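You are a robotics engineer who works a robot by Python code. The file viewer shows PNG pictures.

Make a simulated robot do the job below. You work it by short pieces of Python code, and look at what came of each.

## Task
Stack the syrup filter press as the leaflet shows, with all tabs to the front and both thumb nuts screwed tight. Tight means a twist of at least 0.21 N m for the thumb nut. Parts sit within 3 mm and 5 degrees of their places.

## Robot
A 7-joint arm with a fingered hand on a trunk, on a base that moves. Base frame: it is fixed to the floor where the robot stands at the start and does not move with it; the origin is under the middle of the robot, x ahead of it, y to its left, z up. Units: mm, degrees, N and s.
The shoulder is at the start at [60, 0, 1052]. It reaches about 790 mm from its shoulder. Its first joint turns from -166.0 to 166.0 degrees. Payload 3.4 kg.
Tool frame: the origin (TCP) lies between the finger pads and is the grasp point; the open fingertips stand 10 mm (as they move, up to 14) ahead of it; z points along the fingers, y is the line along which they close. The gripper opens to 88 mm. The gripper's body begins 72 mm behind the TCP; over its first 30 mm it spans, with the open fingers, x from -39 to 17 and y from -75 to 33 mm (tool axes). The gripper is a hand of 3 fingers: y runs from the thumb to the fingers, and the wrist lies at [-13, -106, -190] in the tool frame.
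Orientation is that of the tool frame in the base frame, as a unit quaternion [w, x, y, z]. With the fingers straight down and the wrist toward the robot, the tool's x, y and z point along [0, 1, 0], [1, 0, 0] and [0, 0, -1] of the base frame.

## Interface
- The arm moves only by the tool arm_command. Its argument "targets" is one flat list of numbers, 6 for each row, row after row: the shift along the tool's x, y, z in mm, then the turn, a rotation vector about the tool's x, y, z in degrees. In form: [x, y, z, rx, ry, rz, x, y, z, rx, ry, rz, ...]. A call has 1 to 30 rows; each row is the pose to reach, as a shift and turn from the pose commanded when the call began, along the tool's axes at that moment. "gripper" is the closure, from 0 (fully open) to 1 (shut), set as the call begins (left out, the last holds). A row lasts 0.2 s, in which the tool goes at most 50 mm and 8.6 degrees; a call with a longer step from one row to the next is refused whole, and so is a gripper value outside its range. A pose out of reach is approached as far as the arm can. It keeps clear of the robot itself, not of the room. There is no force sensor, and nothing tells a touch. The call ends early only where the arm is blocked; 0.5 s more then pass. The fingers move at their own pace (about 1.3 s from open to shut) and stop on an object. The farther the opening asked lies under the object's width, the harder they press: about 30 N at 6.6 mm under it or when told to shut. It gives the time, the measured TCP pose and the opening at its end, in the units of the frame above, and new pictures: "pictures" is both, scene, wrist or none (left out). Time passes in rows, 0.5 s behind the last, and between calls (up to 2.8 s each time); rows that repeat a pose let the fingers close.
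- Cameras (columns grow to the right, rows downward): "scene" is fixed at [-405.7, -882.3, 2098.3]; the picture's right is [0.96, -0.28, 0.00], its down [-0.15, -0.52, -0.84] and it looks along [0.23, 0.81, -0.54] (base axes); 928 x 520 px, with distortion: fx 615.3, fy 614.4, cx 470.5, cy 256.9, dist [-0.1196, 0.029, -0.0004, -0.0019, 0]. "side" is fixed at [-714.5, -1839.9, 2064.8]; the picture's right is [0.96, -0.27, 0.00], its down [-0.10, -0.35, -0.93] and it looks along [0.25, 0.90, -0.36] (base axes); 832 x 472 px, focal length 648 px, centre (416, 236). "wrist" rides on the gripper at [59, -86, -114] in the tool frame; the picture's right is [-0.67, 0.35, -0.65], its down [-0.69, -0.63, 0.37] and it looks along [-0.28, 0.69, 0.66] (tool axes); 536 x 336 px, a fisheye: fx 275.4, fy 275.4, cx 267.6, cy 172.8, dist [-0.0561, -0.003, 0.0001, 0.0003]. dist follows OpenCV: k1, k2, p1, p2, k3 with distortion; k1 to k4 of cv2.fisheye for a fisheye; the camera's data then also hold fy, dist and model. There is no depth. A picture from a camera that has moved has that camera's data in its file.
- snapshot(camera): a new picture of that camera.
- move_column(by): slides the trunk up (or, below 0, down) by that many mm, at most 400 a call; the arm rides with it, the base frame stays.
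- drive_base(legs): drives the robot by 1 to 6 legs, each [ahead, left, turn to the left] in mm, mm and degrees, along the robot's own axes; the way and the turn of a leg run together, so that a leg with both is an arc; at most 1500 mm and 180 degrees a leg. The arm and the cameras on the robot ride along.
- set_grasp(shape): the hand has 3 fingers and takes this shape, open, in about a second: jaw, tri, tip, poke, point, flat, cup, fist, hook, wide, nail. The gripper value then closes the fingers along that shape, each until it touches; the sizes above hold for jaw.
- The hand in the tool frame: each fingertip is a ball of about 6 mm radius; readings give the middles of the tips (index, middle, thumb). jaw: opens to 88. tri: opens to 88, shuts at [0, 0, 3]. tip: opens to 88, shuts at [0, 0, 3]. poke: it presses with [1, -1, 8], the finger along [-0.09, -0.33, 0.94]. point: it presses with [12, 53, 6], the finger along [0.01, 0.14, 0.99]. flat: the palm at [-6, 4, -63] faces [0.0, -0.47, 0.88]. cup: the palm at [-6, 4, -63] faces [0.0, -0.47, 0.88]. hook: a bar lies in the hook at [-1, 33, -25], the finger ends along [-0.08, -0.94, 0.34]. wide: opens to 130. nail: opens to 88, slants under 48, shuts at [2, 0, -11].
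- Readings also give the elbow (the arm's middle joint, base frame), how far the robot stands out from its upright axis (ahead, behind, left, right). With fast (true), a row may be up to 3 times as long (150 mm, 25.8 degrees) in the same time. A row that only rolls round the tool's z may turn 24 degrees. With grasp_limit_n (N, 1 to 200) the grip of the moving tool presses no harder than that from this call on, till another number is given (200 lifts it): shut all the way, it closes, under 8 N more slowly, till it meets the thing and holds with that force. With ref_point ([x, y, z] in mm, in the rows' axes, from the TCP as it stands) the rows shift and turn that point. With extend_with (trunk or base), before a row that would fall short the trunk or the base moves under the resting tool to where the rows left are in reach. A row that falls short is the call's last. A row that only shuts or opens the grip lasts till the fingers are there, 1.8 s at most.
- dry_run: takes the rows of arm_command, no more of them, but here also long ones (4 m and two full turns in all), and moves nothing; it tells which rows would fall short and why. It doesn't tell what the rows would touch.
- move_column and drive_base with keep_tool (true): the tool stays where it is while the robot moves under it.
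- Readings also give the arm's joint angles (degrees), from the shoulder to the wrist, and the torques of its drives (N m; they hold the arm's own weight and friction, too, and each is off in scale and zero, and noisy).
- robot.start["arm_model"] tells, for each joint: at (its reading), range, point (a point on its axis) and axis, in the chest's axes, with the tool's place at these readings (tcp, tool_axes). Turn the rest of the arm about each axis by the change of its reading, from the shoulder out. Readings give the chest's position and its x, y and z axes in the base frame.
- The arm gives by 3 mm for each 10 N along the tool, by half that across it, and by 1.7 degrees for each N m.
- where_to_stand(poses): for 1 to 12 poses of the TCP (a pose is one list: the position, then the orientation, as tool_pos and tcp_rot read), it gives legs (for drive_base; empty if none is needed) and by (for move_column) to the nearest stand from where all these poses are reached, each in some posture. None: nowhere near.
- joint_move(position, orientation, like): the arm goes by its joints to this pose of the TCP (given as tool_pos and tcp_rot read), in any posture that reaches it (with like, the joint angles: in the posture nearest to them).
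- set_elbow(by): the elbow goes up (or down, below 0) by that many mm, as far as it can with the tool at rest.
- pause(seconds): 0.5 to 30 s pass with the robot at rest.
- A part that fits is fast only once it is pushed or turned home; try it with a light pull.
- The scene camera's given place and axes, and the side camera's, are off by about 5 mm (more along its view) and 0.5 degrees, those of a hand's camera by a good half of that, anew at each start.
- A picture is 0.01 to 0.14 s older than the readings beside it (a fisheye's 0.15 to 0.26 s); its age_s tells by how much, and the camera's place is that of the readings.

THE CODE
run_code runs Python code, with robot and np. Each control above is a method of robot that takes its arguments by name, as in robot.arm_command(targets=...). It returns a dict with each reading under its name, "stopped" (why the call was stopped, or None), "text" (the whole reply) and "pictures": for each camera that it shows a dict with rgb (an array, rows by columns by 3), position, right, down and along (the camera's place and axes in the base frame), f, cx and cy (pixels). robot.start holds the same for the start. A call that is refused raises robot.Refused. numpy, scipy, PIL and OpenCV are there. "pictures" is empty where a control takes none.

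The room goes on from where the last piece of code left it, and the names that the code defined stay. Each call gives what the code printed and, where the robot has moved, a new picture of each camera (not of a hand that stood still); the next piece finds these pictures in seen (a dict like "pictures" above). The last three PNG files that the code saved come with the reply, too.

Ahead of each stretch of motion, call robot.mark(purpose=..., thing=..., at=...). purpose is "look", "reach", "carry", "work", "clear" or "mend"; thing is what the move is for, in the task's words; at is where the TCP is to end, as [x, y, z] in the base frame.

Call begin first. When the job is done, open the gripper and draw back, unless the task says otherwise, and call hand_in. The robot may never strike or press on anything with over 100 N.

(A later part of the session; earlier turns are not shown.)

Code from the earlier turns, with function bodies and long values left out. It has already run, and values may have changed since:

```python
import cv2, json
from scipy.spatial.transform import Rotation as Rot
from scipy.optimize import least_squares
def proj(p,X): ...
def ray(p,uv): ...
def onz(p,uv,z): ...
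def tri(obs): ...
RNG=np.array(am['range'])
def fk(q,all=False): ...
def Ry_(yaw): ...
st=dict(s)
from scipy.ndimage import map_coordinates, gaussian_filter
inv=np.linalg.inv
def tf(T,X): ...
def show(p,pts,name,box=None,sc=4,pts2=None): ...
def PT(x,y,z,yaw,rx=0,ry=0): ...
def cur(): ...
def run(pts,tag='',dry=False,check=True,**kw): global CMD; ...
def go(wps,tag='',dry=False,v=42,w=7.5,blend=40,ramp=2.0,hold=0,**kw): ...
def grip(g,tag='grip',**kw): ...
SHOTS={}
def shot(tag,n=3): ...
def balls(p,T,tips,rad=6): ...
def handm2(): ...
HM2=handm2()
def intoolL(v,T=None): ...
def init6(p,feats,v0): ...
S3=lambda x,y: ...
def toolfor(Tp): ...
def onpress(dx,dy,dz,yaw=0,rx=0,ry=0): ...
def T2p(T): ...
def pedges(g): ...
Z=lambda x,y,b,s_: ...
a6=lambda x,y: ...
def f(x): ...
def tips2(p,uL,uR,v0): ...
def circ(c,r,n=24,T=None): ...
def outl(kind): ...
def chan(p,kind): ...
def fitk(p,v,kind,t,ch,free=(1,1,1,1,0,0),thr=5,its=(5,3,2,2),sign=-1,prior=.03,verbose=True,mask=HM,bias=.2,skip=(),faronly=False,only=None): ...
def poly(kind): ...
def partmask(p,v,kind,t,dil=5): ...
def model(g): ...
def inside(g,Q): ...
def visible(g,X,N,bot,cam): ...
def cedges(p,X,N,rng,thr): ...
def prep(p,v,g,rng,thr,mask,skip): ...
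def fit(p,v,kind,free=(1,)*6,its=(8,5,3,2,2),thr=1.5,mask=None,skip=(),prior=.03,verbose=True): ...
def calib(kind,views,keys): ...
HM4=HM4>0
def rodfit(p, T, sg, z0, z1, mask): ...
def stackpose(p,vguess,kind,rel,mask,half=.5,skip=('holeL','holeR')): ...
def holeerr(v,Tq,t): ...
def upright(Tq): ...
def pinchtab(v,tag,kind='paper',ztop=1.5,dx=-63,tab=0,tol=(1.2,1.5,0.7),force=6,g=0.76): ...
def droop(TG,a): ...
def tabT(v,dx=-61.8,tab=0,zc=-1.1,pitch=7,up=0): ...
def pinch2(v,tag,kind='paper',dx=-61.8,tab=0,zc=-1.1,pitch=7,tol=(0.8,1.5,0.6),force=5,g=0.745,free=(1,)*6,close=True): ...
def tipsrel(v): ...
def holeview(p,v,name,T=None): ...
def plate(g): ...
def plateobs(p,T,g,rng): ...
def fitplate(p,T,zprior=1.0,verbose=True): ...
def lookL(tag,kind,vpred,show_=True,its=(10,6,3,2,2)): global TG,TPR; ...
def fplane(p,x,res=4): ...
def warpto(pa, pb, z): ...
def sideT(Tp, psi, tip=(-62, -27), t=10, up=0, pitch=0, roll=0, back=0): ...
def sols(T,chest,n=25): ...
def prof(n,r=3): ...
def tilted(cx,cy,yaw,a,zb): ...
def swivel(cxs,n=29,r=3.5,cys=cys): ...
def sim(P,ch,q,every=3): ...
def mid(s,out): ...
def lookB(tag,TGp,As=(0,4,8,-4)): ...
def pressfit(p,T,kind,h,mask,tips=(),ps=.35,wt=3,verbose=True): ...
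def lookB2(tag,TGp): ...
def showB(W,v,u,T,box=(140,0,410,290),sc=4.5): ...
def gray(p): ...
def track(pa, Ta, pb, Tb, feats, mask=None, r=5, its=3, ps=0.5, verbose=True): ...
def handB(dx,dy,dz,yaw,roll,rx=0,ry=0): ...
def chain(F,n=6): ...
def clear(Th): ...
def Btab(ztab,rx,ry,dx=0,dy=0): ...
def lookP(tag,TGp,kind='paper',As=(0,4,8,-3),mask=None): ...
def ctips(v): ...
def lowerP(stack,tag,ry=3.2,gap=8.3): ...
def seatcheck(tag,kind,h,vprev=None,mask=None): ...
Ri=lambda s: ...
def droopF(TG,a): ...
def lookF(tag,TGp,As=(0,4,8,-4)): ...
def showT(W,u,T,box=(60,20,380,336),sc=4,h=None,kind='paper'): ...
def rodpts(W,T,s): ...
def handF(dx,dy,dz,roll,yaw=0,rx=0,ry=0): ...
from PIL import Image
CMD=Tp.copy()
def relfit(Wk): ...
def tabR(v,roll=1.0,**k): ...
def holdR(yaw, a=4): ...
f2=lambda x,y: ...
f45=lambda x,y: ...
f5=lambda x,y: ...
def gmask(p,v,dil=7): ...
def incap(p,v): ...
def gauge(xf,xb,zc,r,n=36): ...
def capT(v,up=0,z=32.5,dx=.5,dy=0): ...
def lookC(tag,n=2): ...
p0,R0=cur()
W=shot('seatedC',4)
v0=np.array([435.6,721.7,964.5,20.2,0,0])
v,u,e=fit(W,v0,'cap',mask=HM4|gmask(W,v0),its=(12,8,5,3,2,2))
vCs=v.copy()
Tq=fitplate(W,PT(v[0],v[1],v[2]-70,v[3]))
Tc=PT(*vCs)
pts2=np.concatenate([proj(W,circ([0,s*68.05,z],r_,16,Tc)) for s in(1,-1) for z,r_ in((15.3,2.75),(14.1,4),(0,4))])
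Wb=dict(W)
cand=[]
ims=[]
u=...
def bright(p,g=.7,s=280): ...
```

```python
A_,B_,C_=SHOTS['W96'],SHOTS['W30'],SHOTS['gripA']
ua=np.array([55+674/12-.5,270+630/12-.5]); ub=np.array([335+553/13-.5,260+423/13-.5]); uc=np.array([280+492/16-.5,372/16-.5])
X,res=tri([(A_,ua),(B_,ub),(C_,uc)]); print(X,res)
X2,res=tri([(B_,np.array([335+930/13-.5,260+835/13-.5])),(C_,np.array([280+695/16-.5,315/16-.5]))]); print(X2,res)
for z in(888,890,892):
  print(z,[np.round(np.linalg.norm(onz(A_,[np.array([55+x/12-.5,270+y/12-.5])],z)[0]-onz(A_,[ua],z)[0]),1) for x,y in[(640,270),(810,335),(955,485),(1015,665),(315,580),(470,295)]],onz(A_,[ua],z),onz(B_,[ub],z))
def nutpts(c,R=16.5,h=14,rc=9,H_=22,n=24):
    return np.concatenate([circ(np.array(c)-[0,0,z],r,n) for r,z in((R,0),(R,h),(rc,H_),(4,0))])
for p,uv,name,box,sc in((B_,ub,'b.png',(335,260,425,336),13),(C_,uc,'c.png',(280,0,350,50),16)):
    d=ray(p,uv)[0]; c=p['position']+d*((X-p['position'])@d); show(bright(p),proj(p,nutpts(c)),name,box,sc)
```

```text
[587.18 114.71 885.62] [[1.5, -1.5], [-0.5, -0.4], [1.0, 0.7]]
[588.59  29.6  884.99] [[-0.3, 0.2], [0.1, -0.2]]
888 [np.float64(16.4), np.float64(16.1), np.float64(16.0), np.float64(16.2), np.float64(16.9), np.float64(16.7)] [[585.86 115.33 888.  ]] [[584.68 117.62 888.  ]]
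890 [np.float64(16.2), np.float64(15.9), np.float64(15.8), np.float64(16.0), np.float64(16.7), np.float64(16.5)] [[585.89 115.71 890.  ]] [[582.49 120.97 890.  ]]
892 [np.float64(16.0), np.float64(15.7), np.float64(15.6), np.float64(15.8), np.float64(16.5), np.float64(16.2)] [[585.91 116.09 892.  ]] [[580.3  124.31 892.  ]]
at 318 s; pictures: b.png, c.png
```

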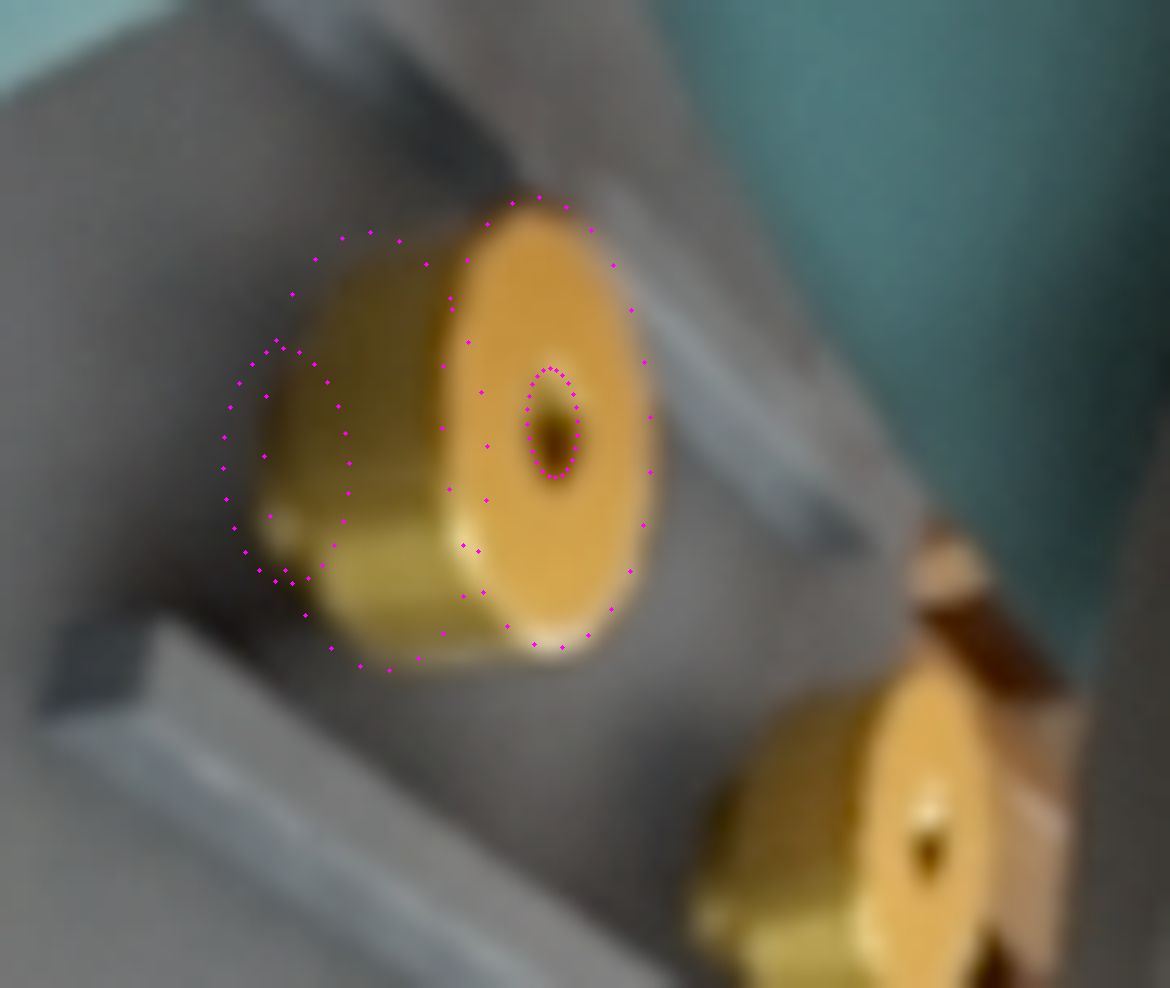

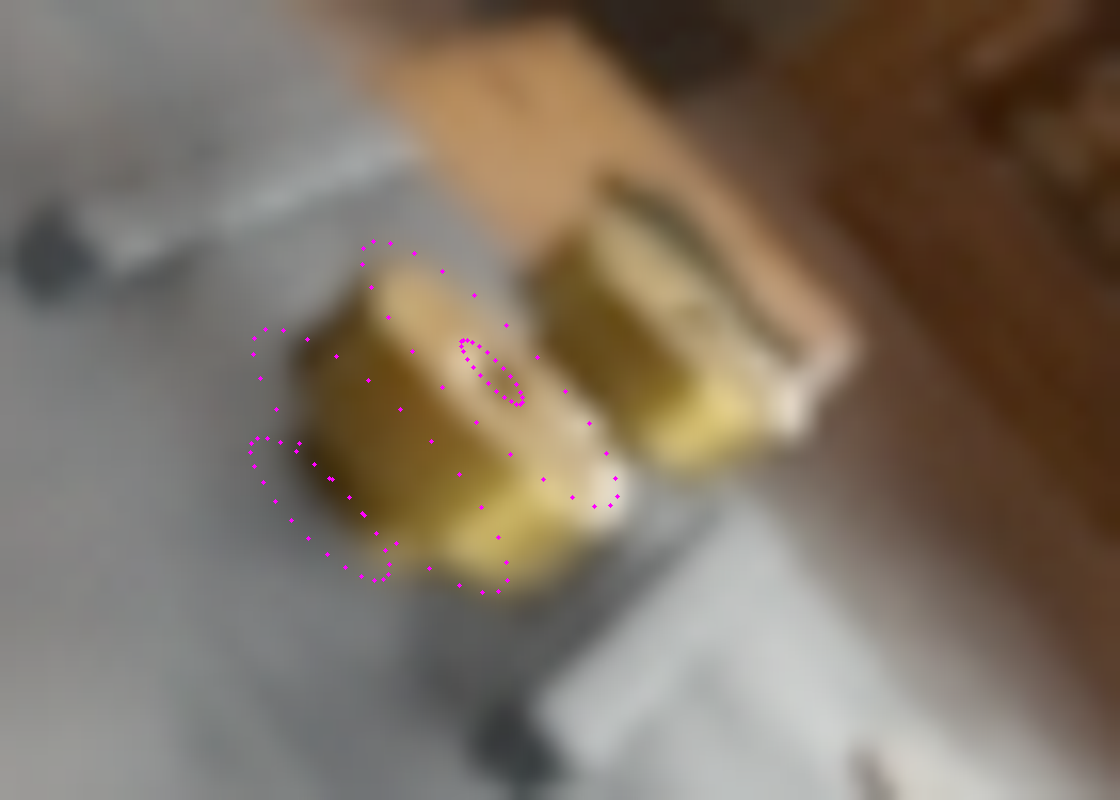

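```python
print(st['text'][st['text'].find('joint angles'):])
Tz,Pz,Az=fk(np.array(st['joint angles']),True); print('J7 axis in tool',Tz[:3,:3].T@Az[6],'pt',Tz[:3,:3].T@(Pz[6]-Tz[:3,3]), 'links',np.linalg.norm(Pz[3]-Pz[1]),np.linalg.norm(Pz[5]-Pz[3]))
rodL=tf(Tc,[0,68.05,15.3])[0]; rodR=tf(Tc,[0,-68.05,15.3])[0]; print(rodL,rodR)
def ikc(p,R,ch,q,wq=.02):
    # keeps away from joint limits
    mid=RNG.mean(1); half=(RNG[:,1]-RNG[:,0])/2
    def r(x):
        T=fk(x); return np.r_[T[:3,3]+ch-p,5*np.degrees(Rot.from_matrix(T[:3,:3]@R.T).as_rotvec()),wq*(x-q),.5*((x-mid)/half)**5]
    o=least_squares(r,np.clip(q,RNG[:,0]+.1,RNG[:,1]-.1),bounds=(RNG[:,0],RNG[:,1])); return o.x,np.linalg.norm(o.fun[:6])
ch0=np.array(st['chest position'])
for by in(350,400,450):
  for nm,rod in(('L',rodL),('R',rodR)):
    ch=ch0+[0,by-350,0]; print(by,nm)
    q00,e=ikc(rod+[0,0,8],Ry_(20),ch,np.array(st['joint angles']))
    for dirn in(-1,1):
        q=q00.copy()
        for yaw in np.arange(20,20+dirn*260,dirn*10):
            q,e=ikc(rod+[0,0,8],Ry_(yaw),ch,q); m=np.min(np.minimum(q-RNG[:,0],RNG[:,1]-q))
            if m<6 or e>.5: break
            last=(yaw,q.round(),(fk(q,True)[1][3]+ch).round())
        print('   ',last)
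```

```text
joint angles: [-21.3, 22.4, 36.4, 93.5, -46.7, 44.2, 60.0]
joint torques: [-0.01, -6.7, 1.66, -5.47, -0.36, -0.27, 0.04]
elbow: [189.5, 413.2, 1286.0]
joints allow a turn about the tool's z of: [80.0, -120.0]
trunk travel left (down, up): [-528.0, 62.0]
robot x, y, heading: [26.2, 350.5, -0.1]
stands out: [473.0, 248.0, 412.0, 266.0]
chest position: [22.3, 350.3, 1055.6]
chest axes: [[1.0, -0.0007, 0.0004], [0.0007, 1.0, -0.0011], [-0.0004, 0.0011, 1.0]]
J7 axis in tool [-0.   0.6  0.8] pt [ -12.66  -63.82 -133.96] links 262.6366682346432 312.4985960745569
[411.77 786.78 980.33] [458.78 659.06 979.35]
350 L
    (np.int64(-40), array([-58.,  59.,  20.,  36., -52.,  99., 107.]), array([ 202.,  557., 1164.]))
    (np.int64(130), array([-20.,  72.,  79.,  41., -35.,  84., -70.]), array([ 307.,  465., 1130.]))
350 R
    (np.int64(-80), array([-44.,  52.,  14.,  47., -38., 107., 132.]), array([ 241.,  511., 1190.]))
    (np.int64(150), array([ -7.,  71.,  77.,  42., -31., 102., -96.]), array([ 326.,  410., 1134.]))
400 L
    (np.int64(-60), array([-53.,  54.,  18.,  44., -45., 105., 124.]), array([ 212.,  591., 1181.]))
    (np.int64(150), array([-18.,  73.,  80.,  38., -34.,  98., -89.]), array([ 311.,  509., 1127.]))
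400 R
    (np.int64(-90), array([-37.,  45.,  14.,  60., -34., 105., 140.]), array([ 243.,  531., 1218.]))
    (np.int64(160), array([  -0.,   66.,   70.,   49.,  -24.,  106., -109.]), array([ 326.,  433., 1151.]))
450 L
    (np.int64(-80), array([-49.,  50.,  16.,  51., -36., 109., 139.]), array([ 223.,  620., 1198.]))
    (np.int64(160), array([ -9.,  70.,  78.,  49., -30., 101., -98.]), array([ 322.,  520., 1140.]))
450 R
    (np.int64(-110), array([-33.,  42.,   9.,  63., -24., 108., 151.]), array([ 249.,  562., 1226.]))
    (np.int64(170), array([  -3.,   52.,   41.,   56.,   -4.,  107., -132.]), array([ 303.,  484., 1195.]))
at 318 s; pictures: none, as the robot has not moved
```

```python
Wk=SHOTS['preC']; Ti=inv(Wk['T']); c=tf(Ti,Wk['position'])[0]
def onx(uv,x):
    d=Ti[:3,:3]@ray(Wk,np.array(uv)/3-.5)[0]; s=(x-c[0])/d[0]; return c+d*s,s
for nm,uv,r,xs in[('thumb tip',(697,790),37,(0,)),('t1',(770,806),48,(0,-4)),('t2',(862,803),68,(0,-5)),('t3',(970,670),125,(0,-5)),('t4',(1110,600),95,(0,-5)),('index tip',(788,560),32,(5,)),('i1',(815,518),26,(5,)),('i2',(893,450),32,(5,)),('i3',(960,435),42,(5,)),('i4',(1060,405),48,(5,))]:
    for x in xs:
        P,s=onx(uv,x); print(nm,P.round(1),'r',round(r/3/275*s,1))
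for uv in[(215,20),(212,32),(440,190)]:
    pass
A_=SHOTS['W96']; u0=proj(A_,[[585,122,882.]])[0].round(); r=int(275*38/155)
for x,y in[(212,460-440),(440,640-440),(62,680-440),(45,705-440)]:
    uv=np.array([int(u0[0])-r+x/440*2*r,int(u0[1])-r+y/440*2*r]); print(onz(A_,[uv],876)[0].round(1))
print(onz(A_,[ua],886))
```

```text
thumb tip [  0.  -27.9   1.5] r 6.3
t1 [  0.  -34.3 -21.8] r 6.9
t1 [ -4.  -30.7 -15.3] r 7.4
t2 [  0.  -36.6 -41.3] r 8.5
t2 [ -5.  -32.4 -34.9] r 9.3
t3 [  0.  -18.2 -52.8] r 16.1
t3 [ -5.  -12.3 -47.4] r 17.5
t4 [  0.  -14.7 -73.3] r 11.3
t4 [ -5.   -8.4 -69.8] r 12.3
index tip [ 5.  26.4  3.1] r 6.6
i1 [ 5.  39.   1.3] r 5.6
i2 [  5.   50.9 -17.3] r 6.7
i3 [  5.   40.1 -38.7] r 7.8
i4 [  5.   30.5 -63. ] r 7.9
[612.1 143.2 876. ]
[616.   91.5 876. ]
[559.2 140.1 876. ]
[552.6 140.  876. ]
[[585.84 114.95 886.  ]]
at 318 s; pictures: none, as the robot has not moved
```

```python
N1=np.array([586.3,115,886.]); N2=np.array([588,30,886.])
def nutT(c,yaw,up=0,depth=2.2,off=(-1.6,0.2)):
    R=Ry_(yaw); return np.array(c)-R@[off[0],off[1],0]+[0,0,up-depth],R
p0,R0=cur()
wps=[(p0+[0,0,36],R0),([510,540,1045],Ry_(-5)),([580,200,960],Ry_(-52)),nutT(N1,-62,up=24)]
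robot.mark(purpose='reach',thing='thumb nut',at=[float(x) for x in nutT(N1,-62)[0]])
go(wps,'preN1',v=45,w=7.5,blend=30,gripper=0.5)
W=shot('preN1',4)
show(bright(W),proj(W,nutpts(N1,16.3,12,9,18)),'a.png',(120,150,330,320),7,balls(W,CMD,st['fingertips']))
ps=[robot.snapshot(camera='scene')['pictures']['scene'] for i in range(8)]; SC=dict(ps[-1]); SC['rgb']=np.clip(np.mean([p['rgb'] for p in ps],0)+.5,0,255).astype(np.uint8)
u=proj(SC,CMD[:3,3])[0]; print(u)
gp=[[0,y,z] for y in(-60,-40,-20,0,20,40,60) for z in(0,-20,-40,-60)]
show(bright(SC),proj(SC,tf(CMD,gp)),'b.png',(int(u[0])-32,int(u[1])-42,int(u[0])+32,int(u[1])+16),18,proj(SC,tf(CMD,st['fingertips'])))
```

```text
preN1 | t 322.7 cmd [587.62 115.93 907.8 ] [-62.   0.   0.] dev [-0.1 -2.7  0.8  0.2  0.3  0. ] w 43.1 q [19.3, 38.3, 1.1, 84.5, -44.1, 37.2, 74.4] tq [-0.51, -10.11, 0.28, -5.03, -0.24, -0.06, 0.07] 
[711.38 373.05]
at 323 s; pictures: scene, wrist, side, a.png, b.png
```

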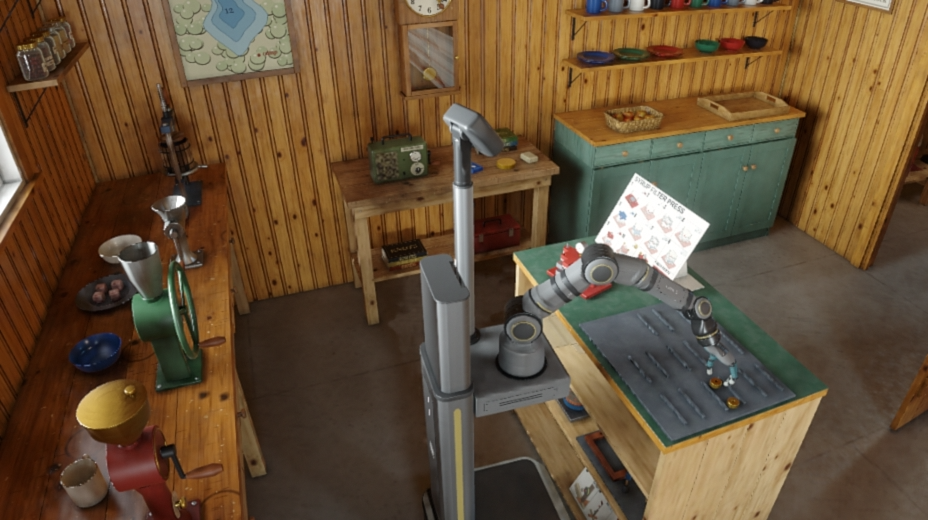

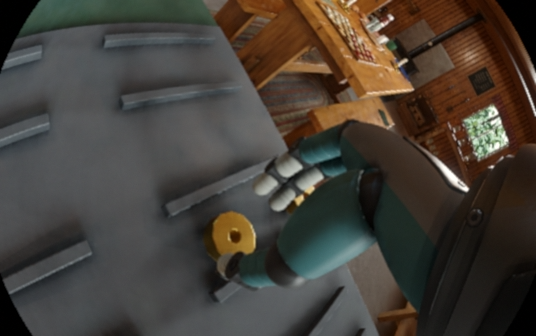

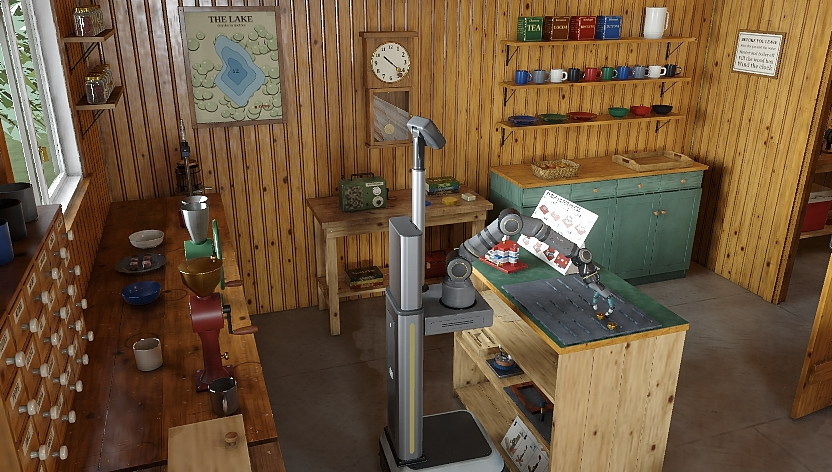

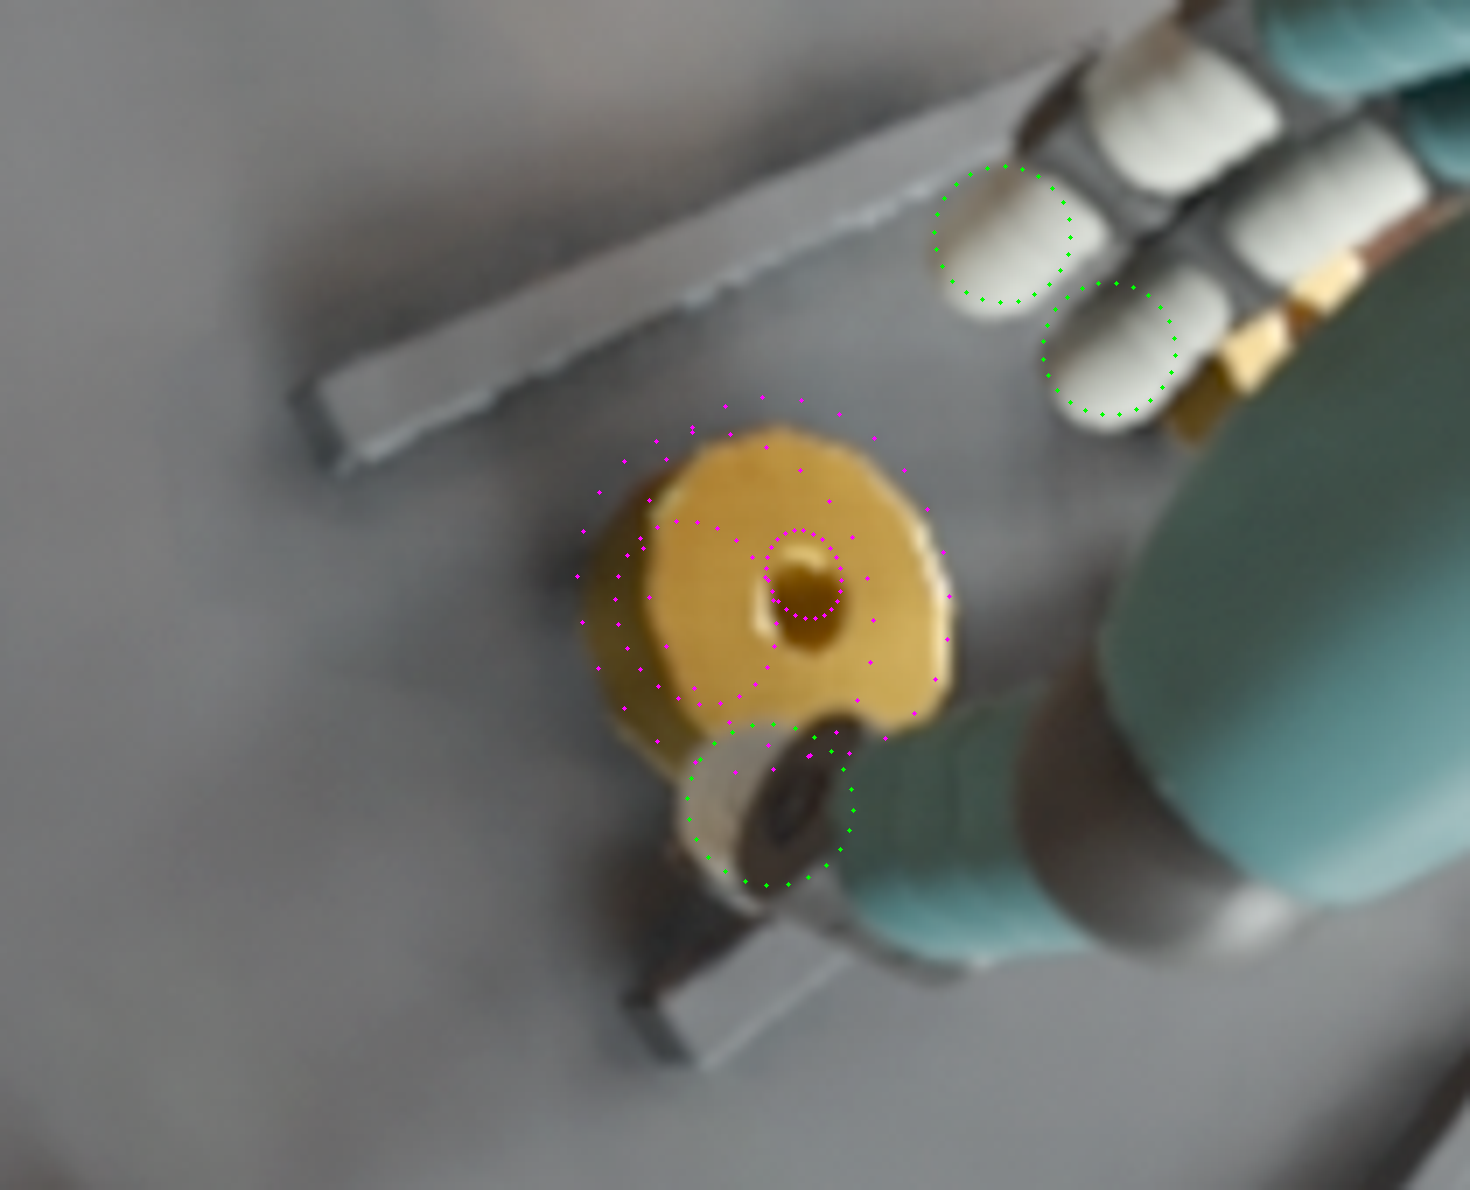

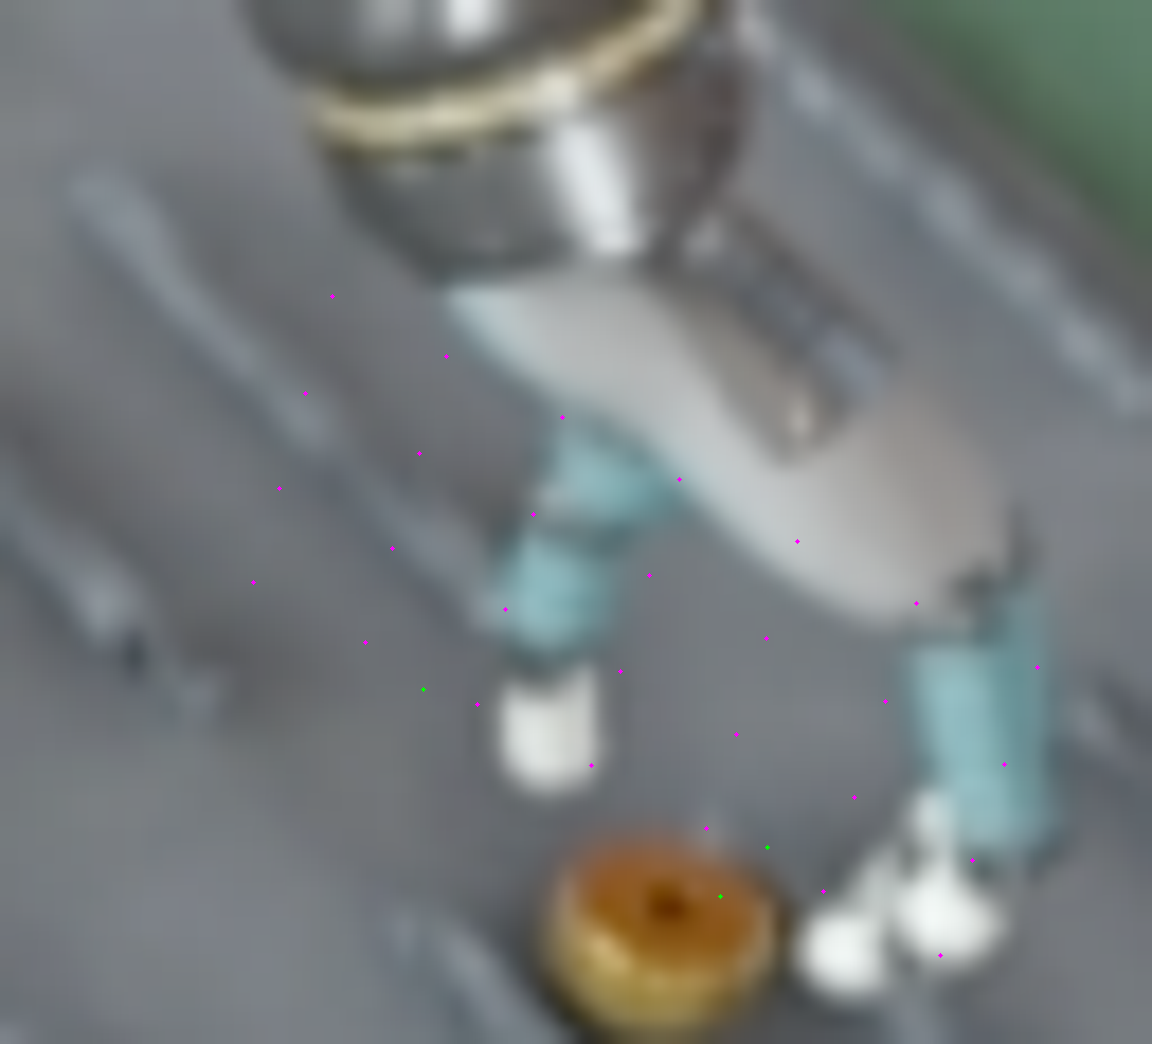

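```python
NUT=dict(R=16.0,h=12.0,rc=9.0,H=18.0)
def nutmodel(g=None,m=4):
    g=g or NUT; X=[];N=[]
    for k in range(12):
        a0,a1=np.radians(30*k),np.radians(30*k+30); P0=g['R']*np.array([np.cos(a0),np.sin(a0),0]); P1=g['R']*np.array([np.cos(a1),np.sin(a1),0]); n=(P0+P1)/np.linalg.norm(P0+P1)
        for s in (np.arange(m)+.5)/m: X.append(P0+(P1-P0)*s); N.append(n)
    return np.array(X),np.array(N)
def yellow(p):
    a=p['rgb'].astype(float); return (a[...,0]+a[...,1])/2-a[...,2]
def fingermask(p,tips,dil=3):
    m=HM2.copy()*0
    for t in tips:
        cv2.fillConvexPoly(m:=m.astype(np.uint8),cv2.convexHull(np.round(balls(p,p['T'],[t],7.2)).astype(np.int32)),1)
    return cv2.dilate(m,np.ones((dil,dil),np.uint8))>0
Image.fromarray(np.clip(yellow(W)*2+30,0,255).astype(np.uint8)).crop((180,190,290,290)).resize((1100,1000),Image.BICUBIC).save('a.png')
Image.fromarray((HM4*255).astype(np.uint8)//2+W['rgb'][...,1]//2).resize((1072,672)).save('b.png')
```

```text
at 323 s; pictures: a.png, b.png
```

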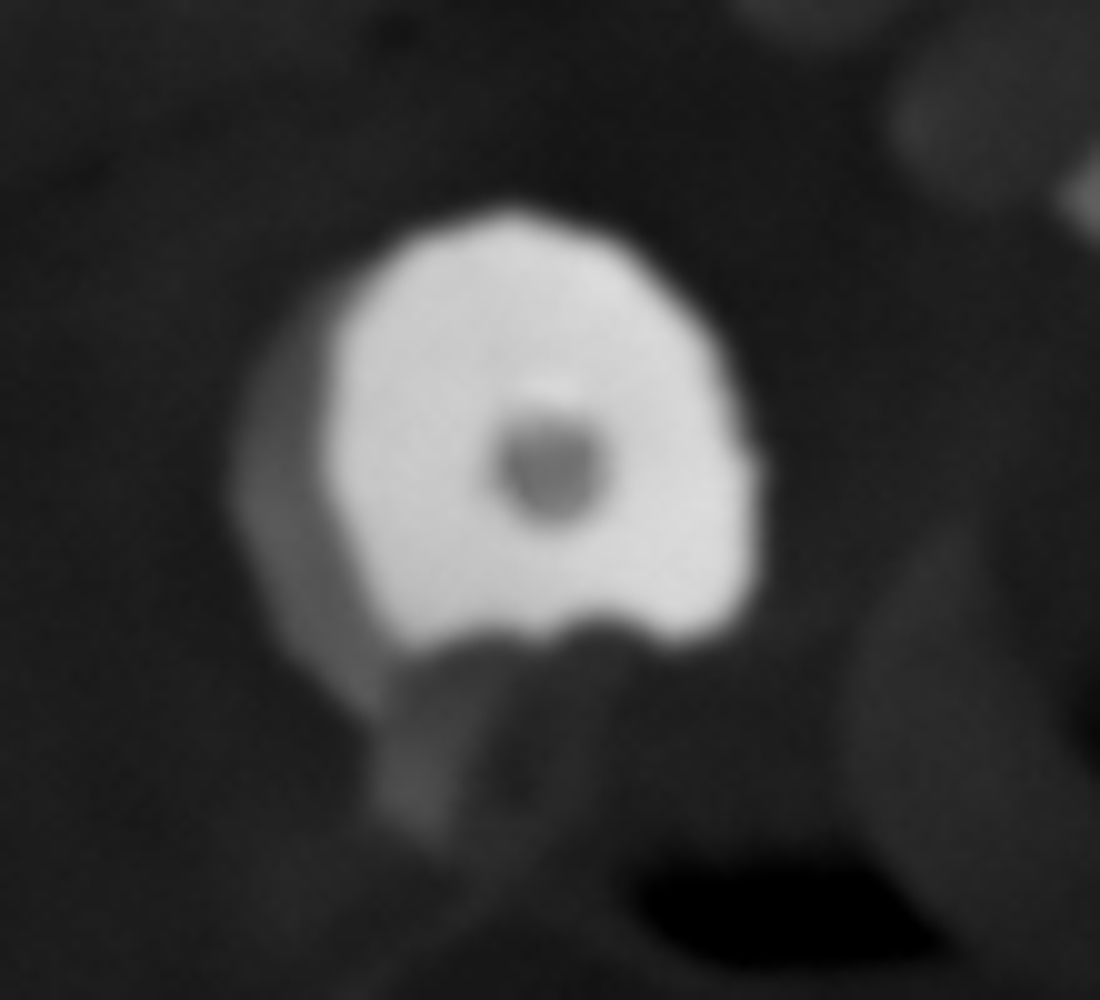

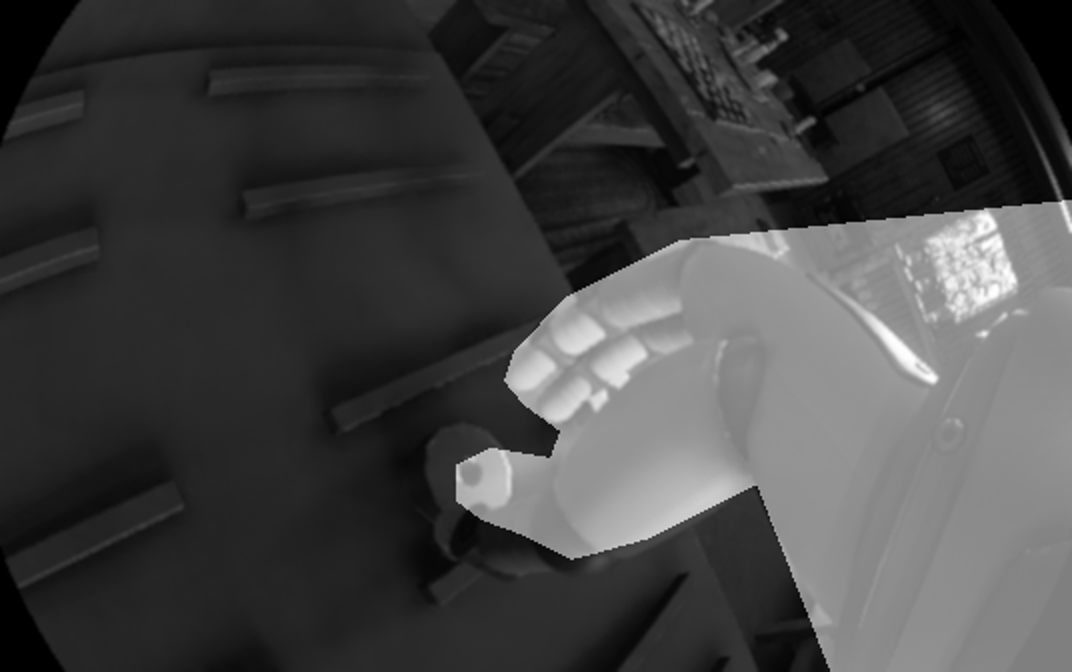

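```python
def thumbmask(p,dil=3):
    t=np.array(p['tips'][2]); m=np.zeros((336,536),np.uint8)
    y=t[1]; chain=[(t+[0,0,.5],6.8),([0,y*.75-13.4,-21.8],7.4),([0,y*.5-22.6,-41.3],9),([0,-18,-53],17)]
    for (a,ra),(b,rb) in zip(chain[:-1],chain[1:]):
        P=np.r_[balls(p,p['T'],[a],ra),balls(p,p['T'],[b],rb)]; cv2.fillConvexPoly(m,cv2.convexHull(np.round(P).astype(np.int32)),1)
    return cv2.dilate(m,np.ones((dil,dil),np.uint8))>0
def yedges(p,X,N,rng,thr=4):
    if 'Y' not in p: p['Y']=yellow(p)
    u=proj(p,X); d=proj(p,X+.3*N)-u; t=proj(p,X+.3*np.cross(N,[0,0,1.]))-u; n=np.c_[-t[:,1],t[:,0]]; n/=np.linalg.norm(n,axis=1)[:,None]; n*=np.sign((n*d).sum(1))[:,None]
    ss=np.arange(-rng-1,rng+1.01,.125); S=u[:,None]+ss[None,:,None]*n[:,None]
    pr=map_coordinates(p['Y'],[S[...,1],S[...,0]],order=3,mode='nearest'); g=-(pr[:,8:]-pr[:,:-8]); s2=ss[4:-4]
    k=np.argmax(g*np.exp(-(s2/rng)**2*.3),1); I=np.arange(len(k)); wv=np.maximum(g-.6*g[I,k][:,None],0)*(np.abs(s2[None]-s2[k][:,None])<1.2); off=(wv*s2).sum(1)/(wv.sum(1)+1e-9)
    return u+off[:,None]*n,n,(g[I,k]>thr)&(np.abs(off)<rng+.3),g[I,k]
def fitnut(p,c,tilt=(0,0),ps=.5,bias=.2,verbose=True,zfix=None,rngs=(7,4,2,2),phases=(0,10,20)):
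    X0,N0=nutmodel(); tm=thumbmask(p); best=None
    for ph in phases:
        x=np.r_[c,ph,tilt].astype(float)
        for rng in rngs:
            T=PT(*x); e,n,ok,g=yedges(p,tf(T,X0),N0@T[:3,:3].T,rng); ei=np.clip(e.round().astype(int),0,[535,335]); ok&=~tm[ei[:,1],ei[:,0]]
            def f(x_):
                T=PT(*x_); nz=T[:3,2]; n0=PT(0,0,0,0,*tilt)[:3,2]
                return np.r_[(((proj(p,tf(T,X0))-e)*n).sum(1)+bias)[ok],np.degrees(nz-n0)[:2]*.15/ps,(x_[2]-(c[2] if zfix is None else zfix))*(.02 if zfix is None else 3)]
            o=least_squares(f,x,loss='cauchy',f_scale=.25 if rng<3 else 1); x=o.x
        sc=np.mean(np.minimum(np.abs(o.fun[:ok.sum()]),.5))
        if best is None or sc<best[0]: best=(sc,x,ok.sum(),e[ok])
    sc,x,n,e=best; T=PT(*x)
    if verbose: print('nut',x[:4].round(2),'axis',np.degrees(T[:2,2]).round(2),'n',n,'res',round(sc,3),'in tool',tf(inv(p['T']),x[:3])[0].round(2))
    return T,e
def shownut(p,T,e,name='a.png',extra=None,r=60,sc=9):
    u=proj(p,T[:3,3])[0]; X0,N0=nutmodel()
    P=np.r_[X0[::2],X0[::2]-[0,0,NUT['h']],circ([0,0,0],4,12),circ([0,0,-NUT['H']],NUT['rc'],16)]
    show(bright(p),proj(p,tf(T,P)),name,(int(u[0])-r,int(u[1])-r,int(u[0])+r,int(u[1])+r),sc,e if extra is None else extra)
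c0=onz(W,[np.array([120+803/7,150+598/7])],886)[0]
Tn,e=fitnut(W,c0); Tn2,e=fitnut(W,c0,zfix=886); shownut(W,Tn,e)
```

```text
nut [583.92 117.39 887.38   8.07] axis [ 0.41 -0.27] n 34 res 0.125 in tool [-2.57 -3.03 20.42]
nut [583.93 116.34 886.01   7.63] axis [0.85 0.36] n 35 res 0.132 in tool [-3.07 -2.1  21.79]
at 323 s; pictures: a.png
```

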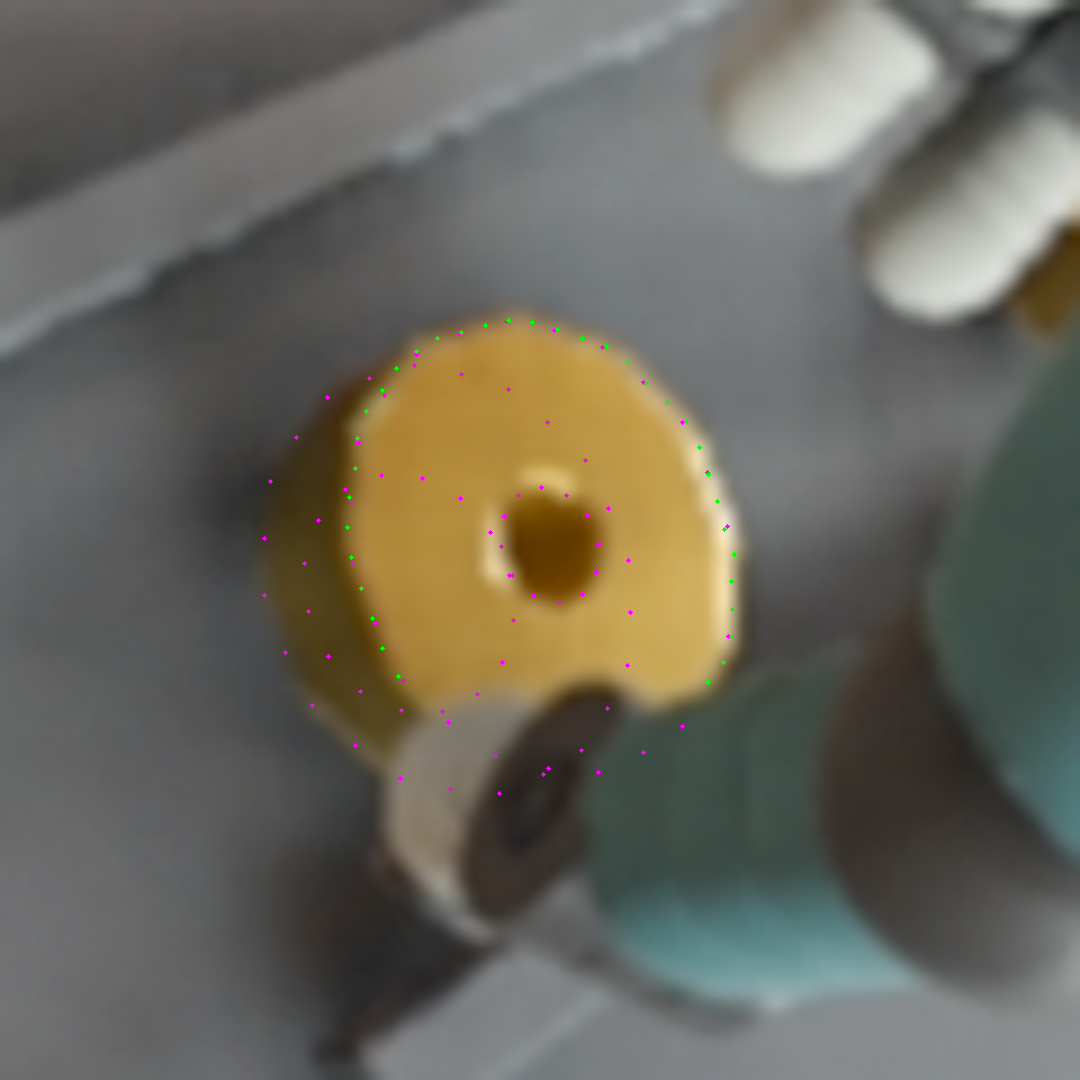

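```python
N1=np.array([583.9,116.6,886.3])
go([nutT(N1,-62,up=12,depth=2.6),nutT(N1,-62,depth=2.6)],'atN1',v=9,ramp=1.5,blend=5)
W=shot('atN1',4); Tn,e=fitnut(W,N1); Tn2,e=fitnut(W,N1,zfix=886.3); shownut(W,Tn,e,extra=balls(W,CMD,st['fingertips'])); print(st['fingertips'])
```

```text
atN1 | t 324.1 cmd [585.22 117.53 883.7 ] [-62.   0.   0.] dev [ 0.3 -1.6  1.2  0.2  0.3  0. ] w 43.1 q [17.5, 40.4, -0.8, 85.9, -45.9, 34.4, 78.1] tq [0.0, -9.27, -0.14, -5.58, -0.3, -0.15, 0.05] 
nut [582.94 119.85 891.96   5.14] axis [ 1.54 -2.32] n 30 res 0.185 in tool [-0.92 -3.12 -8.26]
nut [583.1  114.71 886.3    7.03] axis [ 0.95 -0.06] n 30 res 0.208 in tool [-3.19  1.49 -2.6 ]
[[5.9, 28.1, 2.6], [-8.9, 27.8, 3.0], [0.1, -28.9, 2.8]]
at 324 s; pictures: scene, wrist, side, a.png
```

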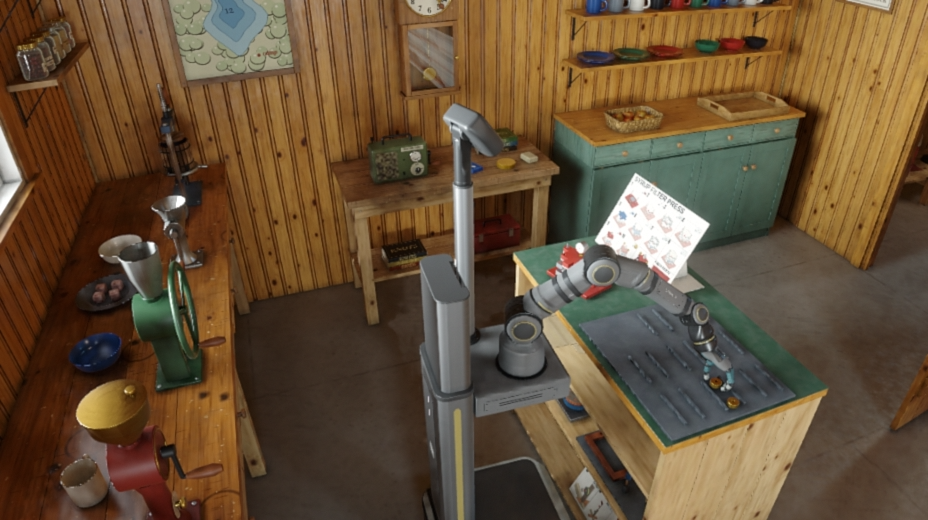

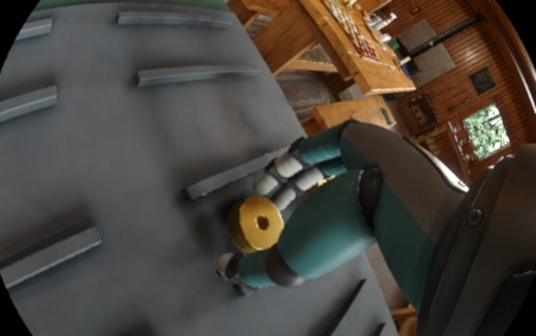

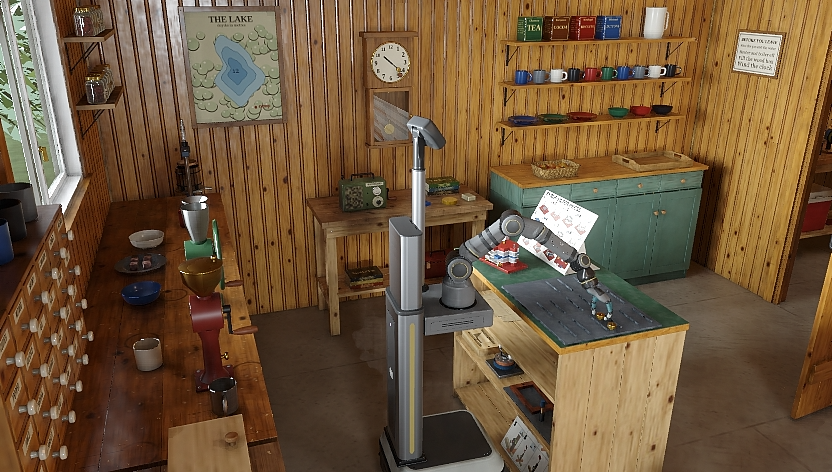

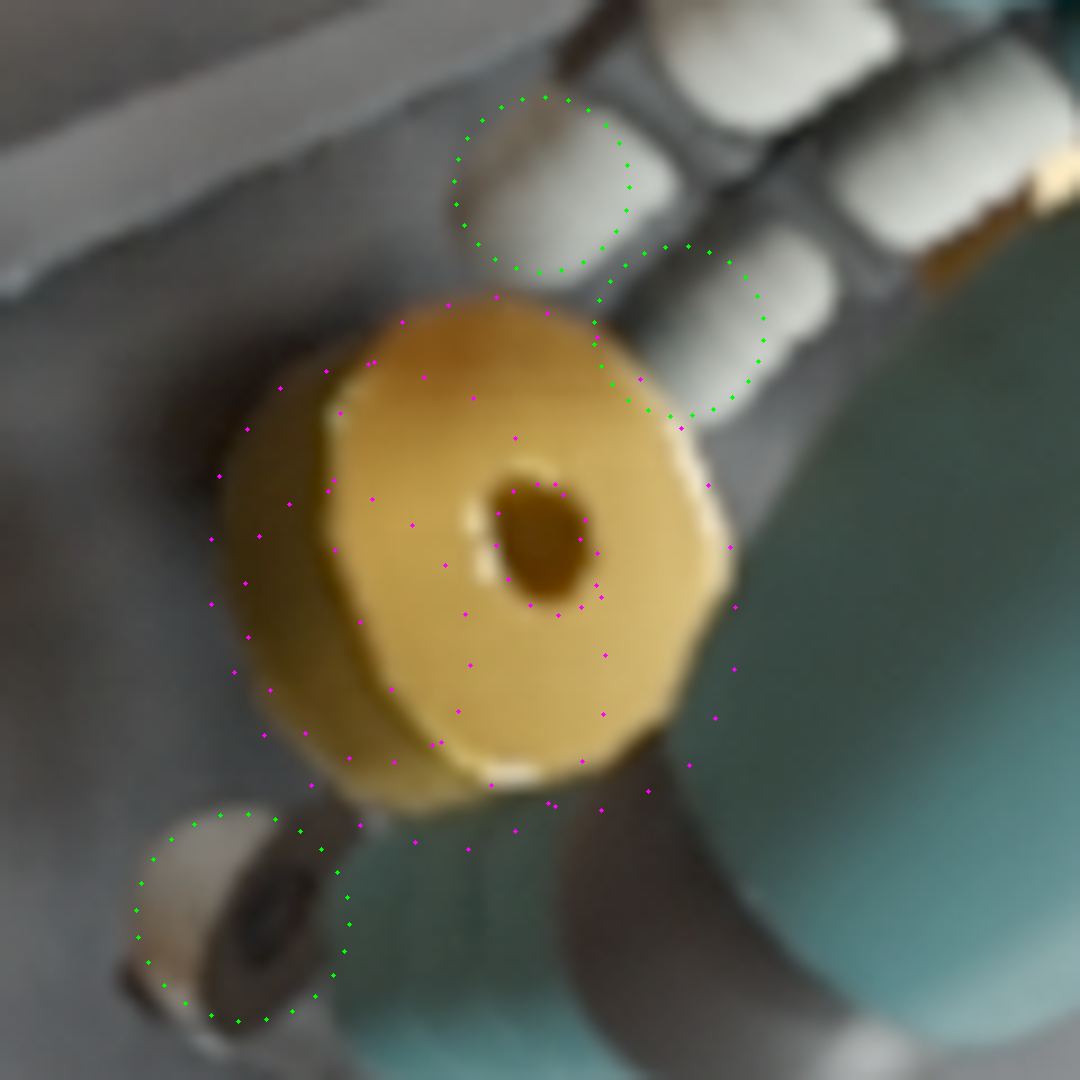

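```python
grip(0.76,'gripN1',grasp_limit_n=14)
W=shot('gripN1',4); c0=tf(CMD,[-1.6,.3,-2.6])[0]; Tn,e=fitnut(W,c0); Tn2,e=fitnut(W,c0,zfix=886.3); shownut(W,Tn2,e,extra=balls(W,CMD,st['fingertips'])); print(st['fingertips'])
ps=[robot.snapshot(camera='scene')['pictures']['scene'] for i in range(8)]; SC=dict(ps[-1]); SC['rgb']=np.clip(np.mean([p['rgb'] for p in ps],0)+.5,0,255).astype(np.uint8)
u=proj(SC,CMD[:3,3])[0]; off=np.array([124,56])/18
gp=[[0,y,z] for y in(-40,-20,0,20,40,50) for z in(0,-20,-40)]
show(bright(SC),proj(SC,tf(CMD,gp))+off,'b.png',(int(u[0])-24,int(u[1])-36,int(u[0])+36,int(u[1])+20),18,proj(SC,tf(CMD,st['fingertips']))+off)
```

```text
gripN1 | t 325.6 cmd [585.22 117.53 883.7 ] [-62.   0.   0.] dev [ 0.3 -1.7  0.9  0.2  0.3  0. ] w 25.0 q [17.5, 40.5, -0.9, 85.9, -45.9, 34.3, 78.1] tq [-0.02, -10.01, -0.02, -5.48, -0.25, -0.11, 0.03] 
[[5.7, 18.2, 3.2], [-9.6, 20.0, 3.5], [-0.2, -17.7, 1.7]]
nut [581.81 113.4  885.92   4.3 ] axis [ 2.33 -0.12] n 23 res 0.169 in tool [-4.95  2.05 -2.22]
nut [581.81 113.75 886.3    4.26] axis [ 2.39 -0.26] n 23 res 0.166 in tool [-4.79  1.73 -2.6 ]
[[5.7, 18.2, 3.2], [-9.6, 20.0, 3.5], [-0.2, -17.7, 1.7]]
at 326 s; pictures: scene, wrist, side, a.png, b.png
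```

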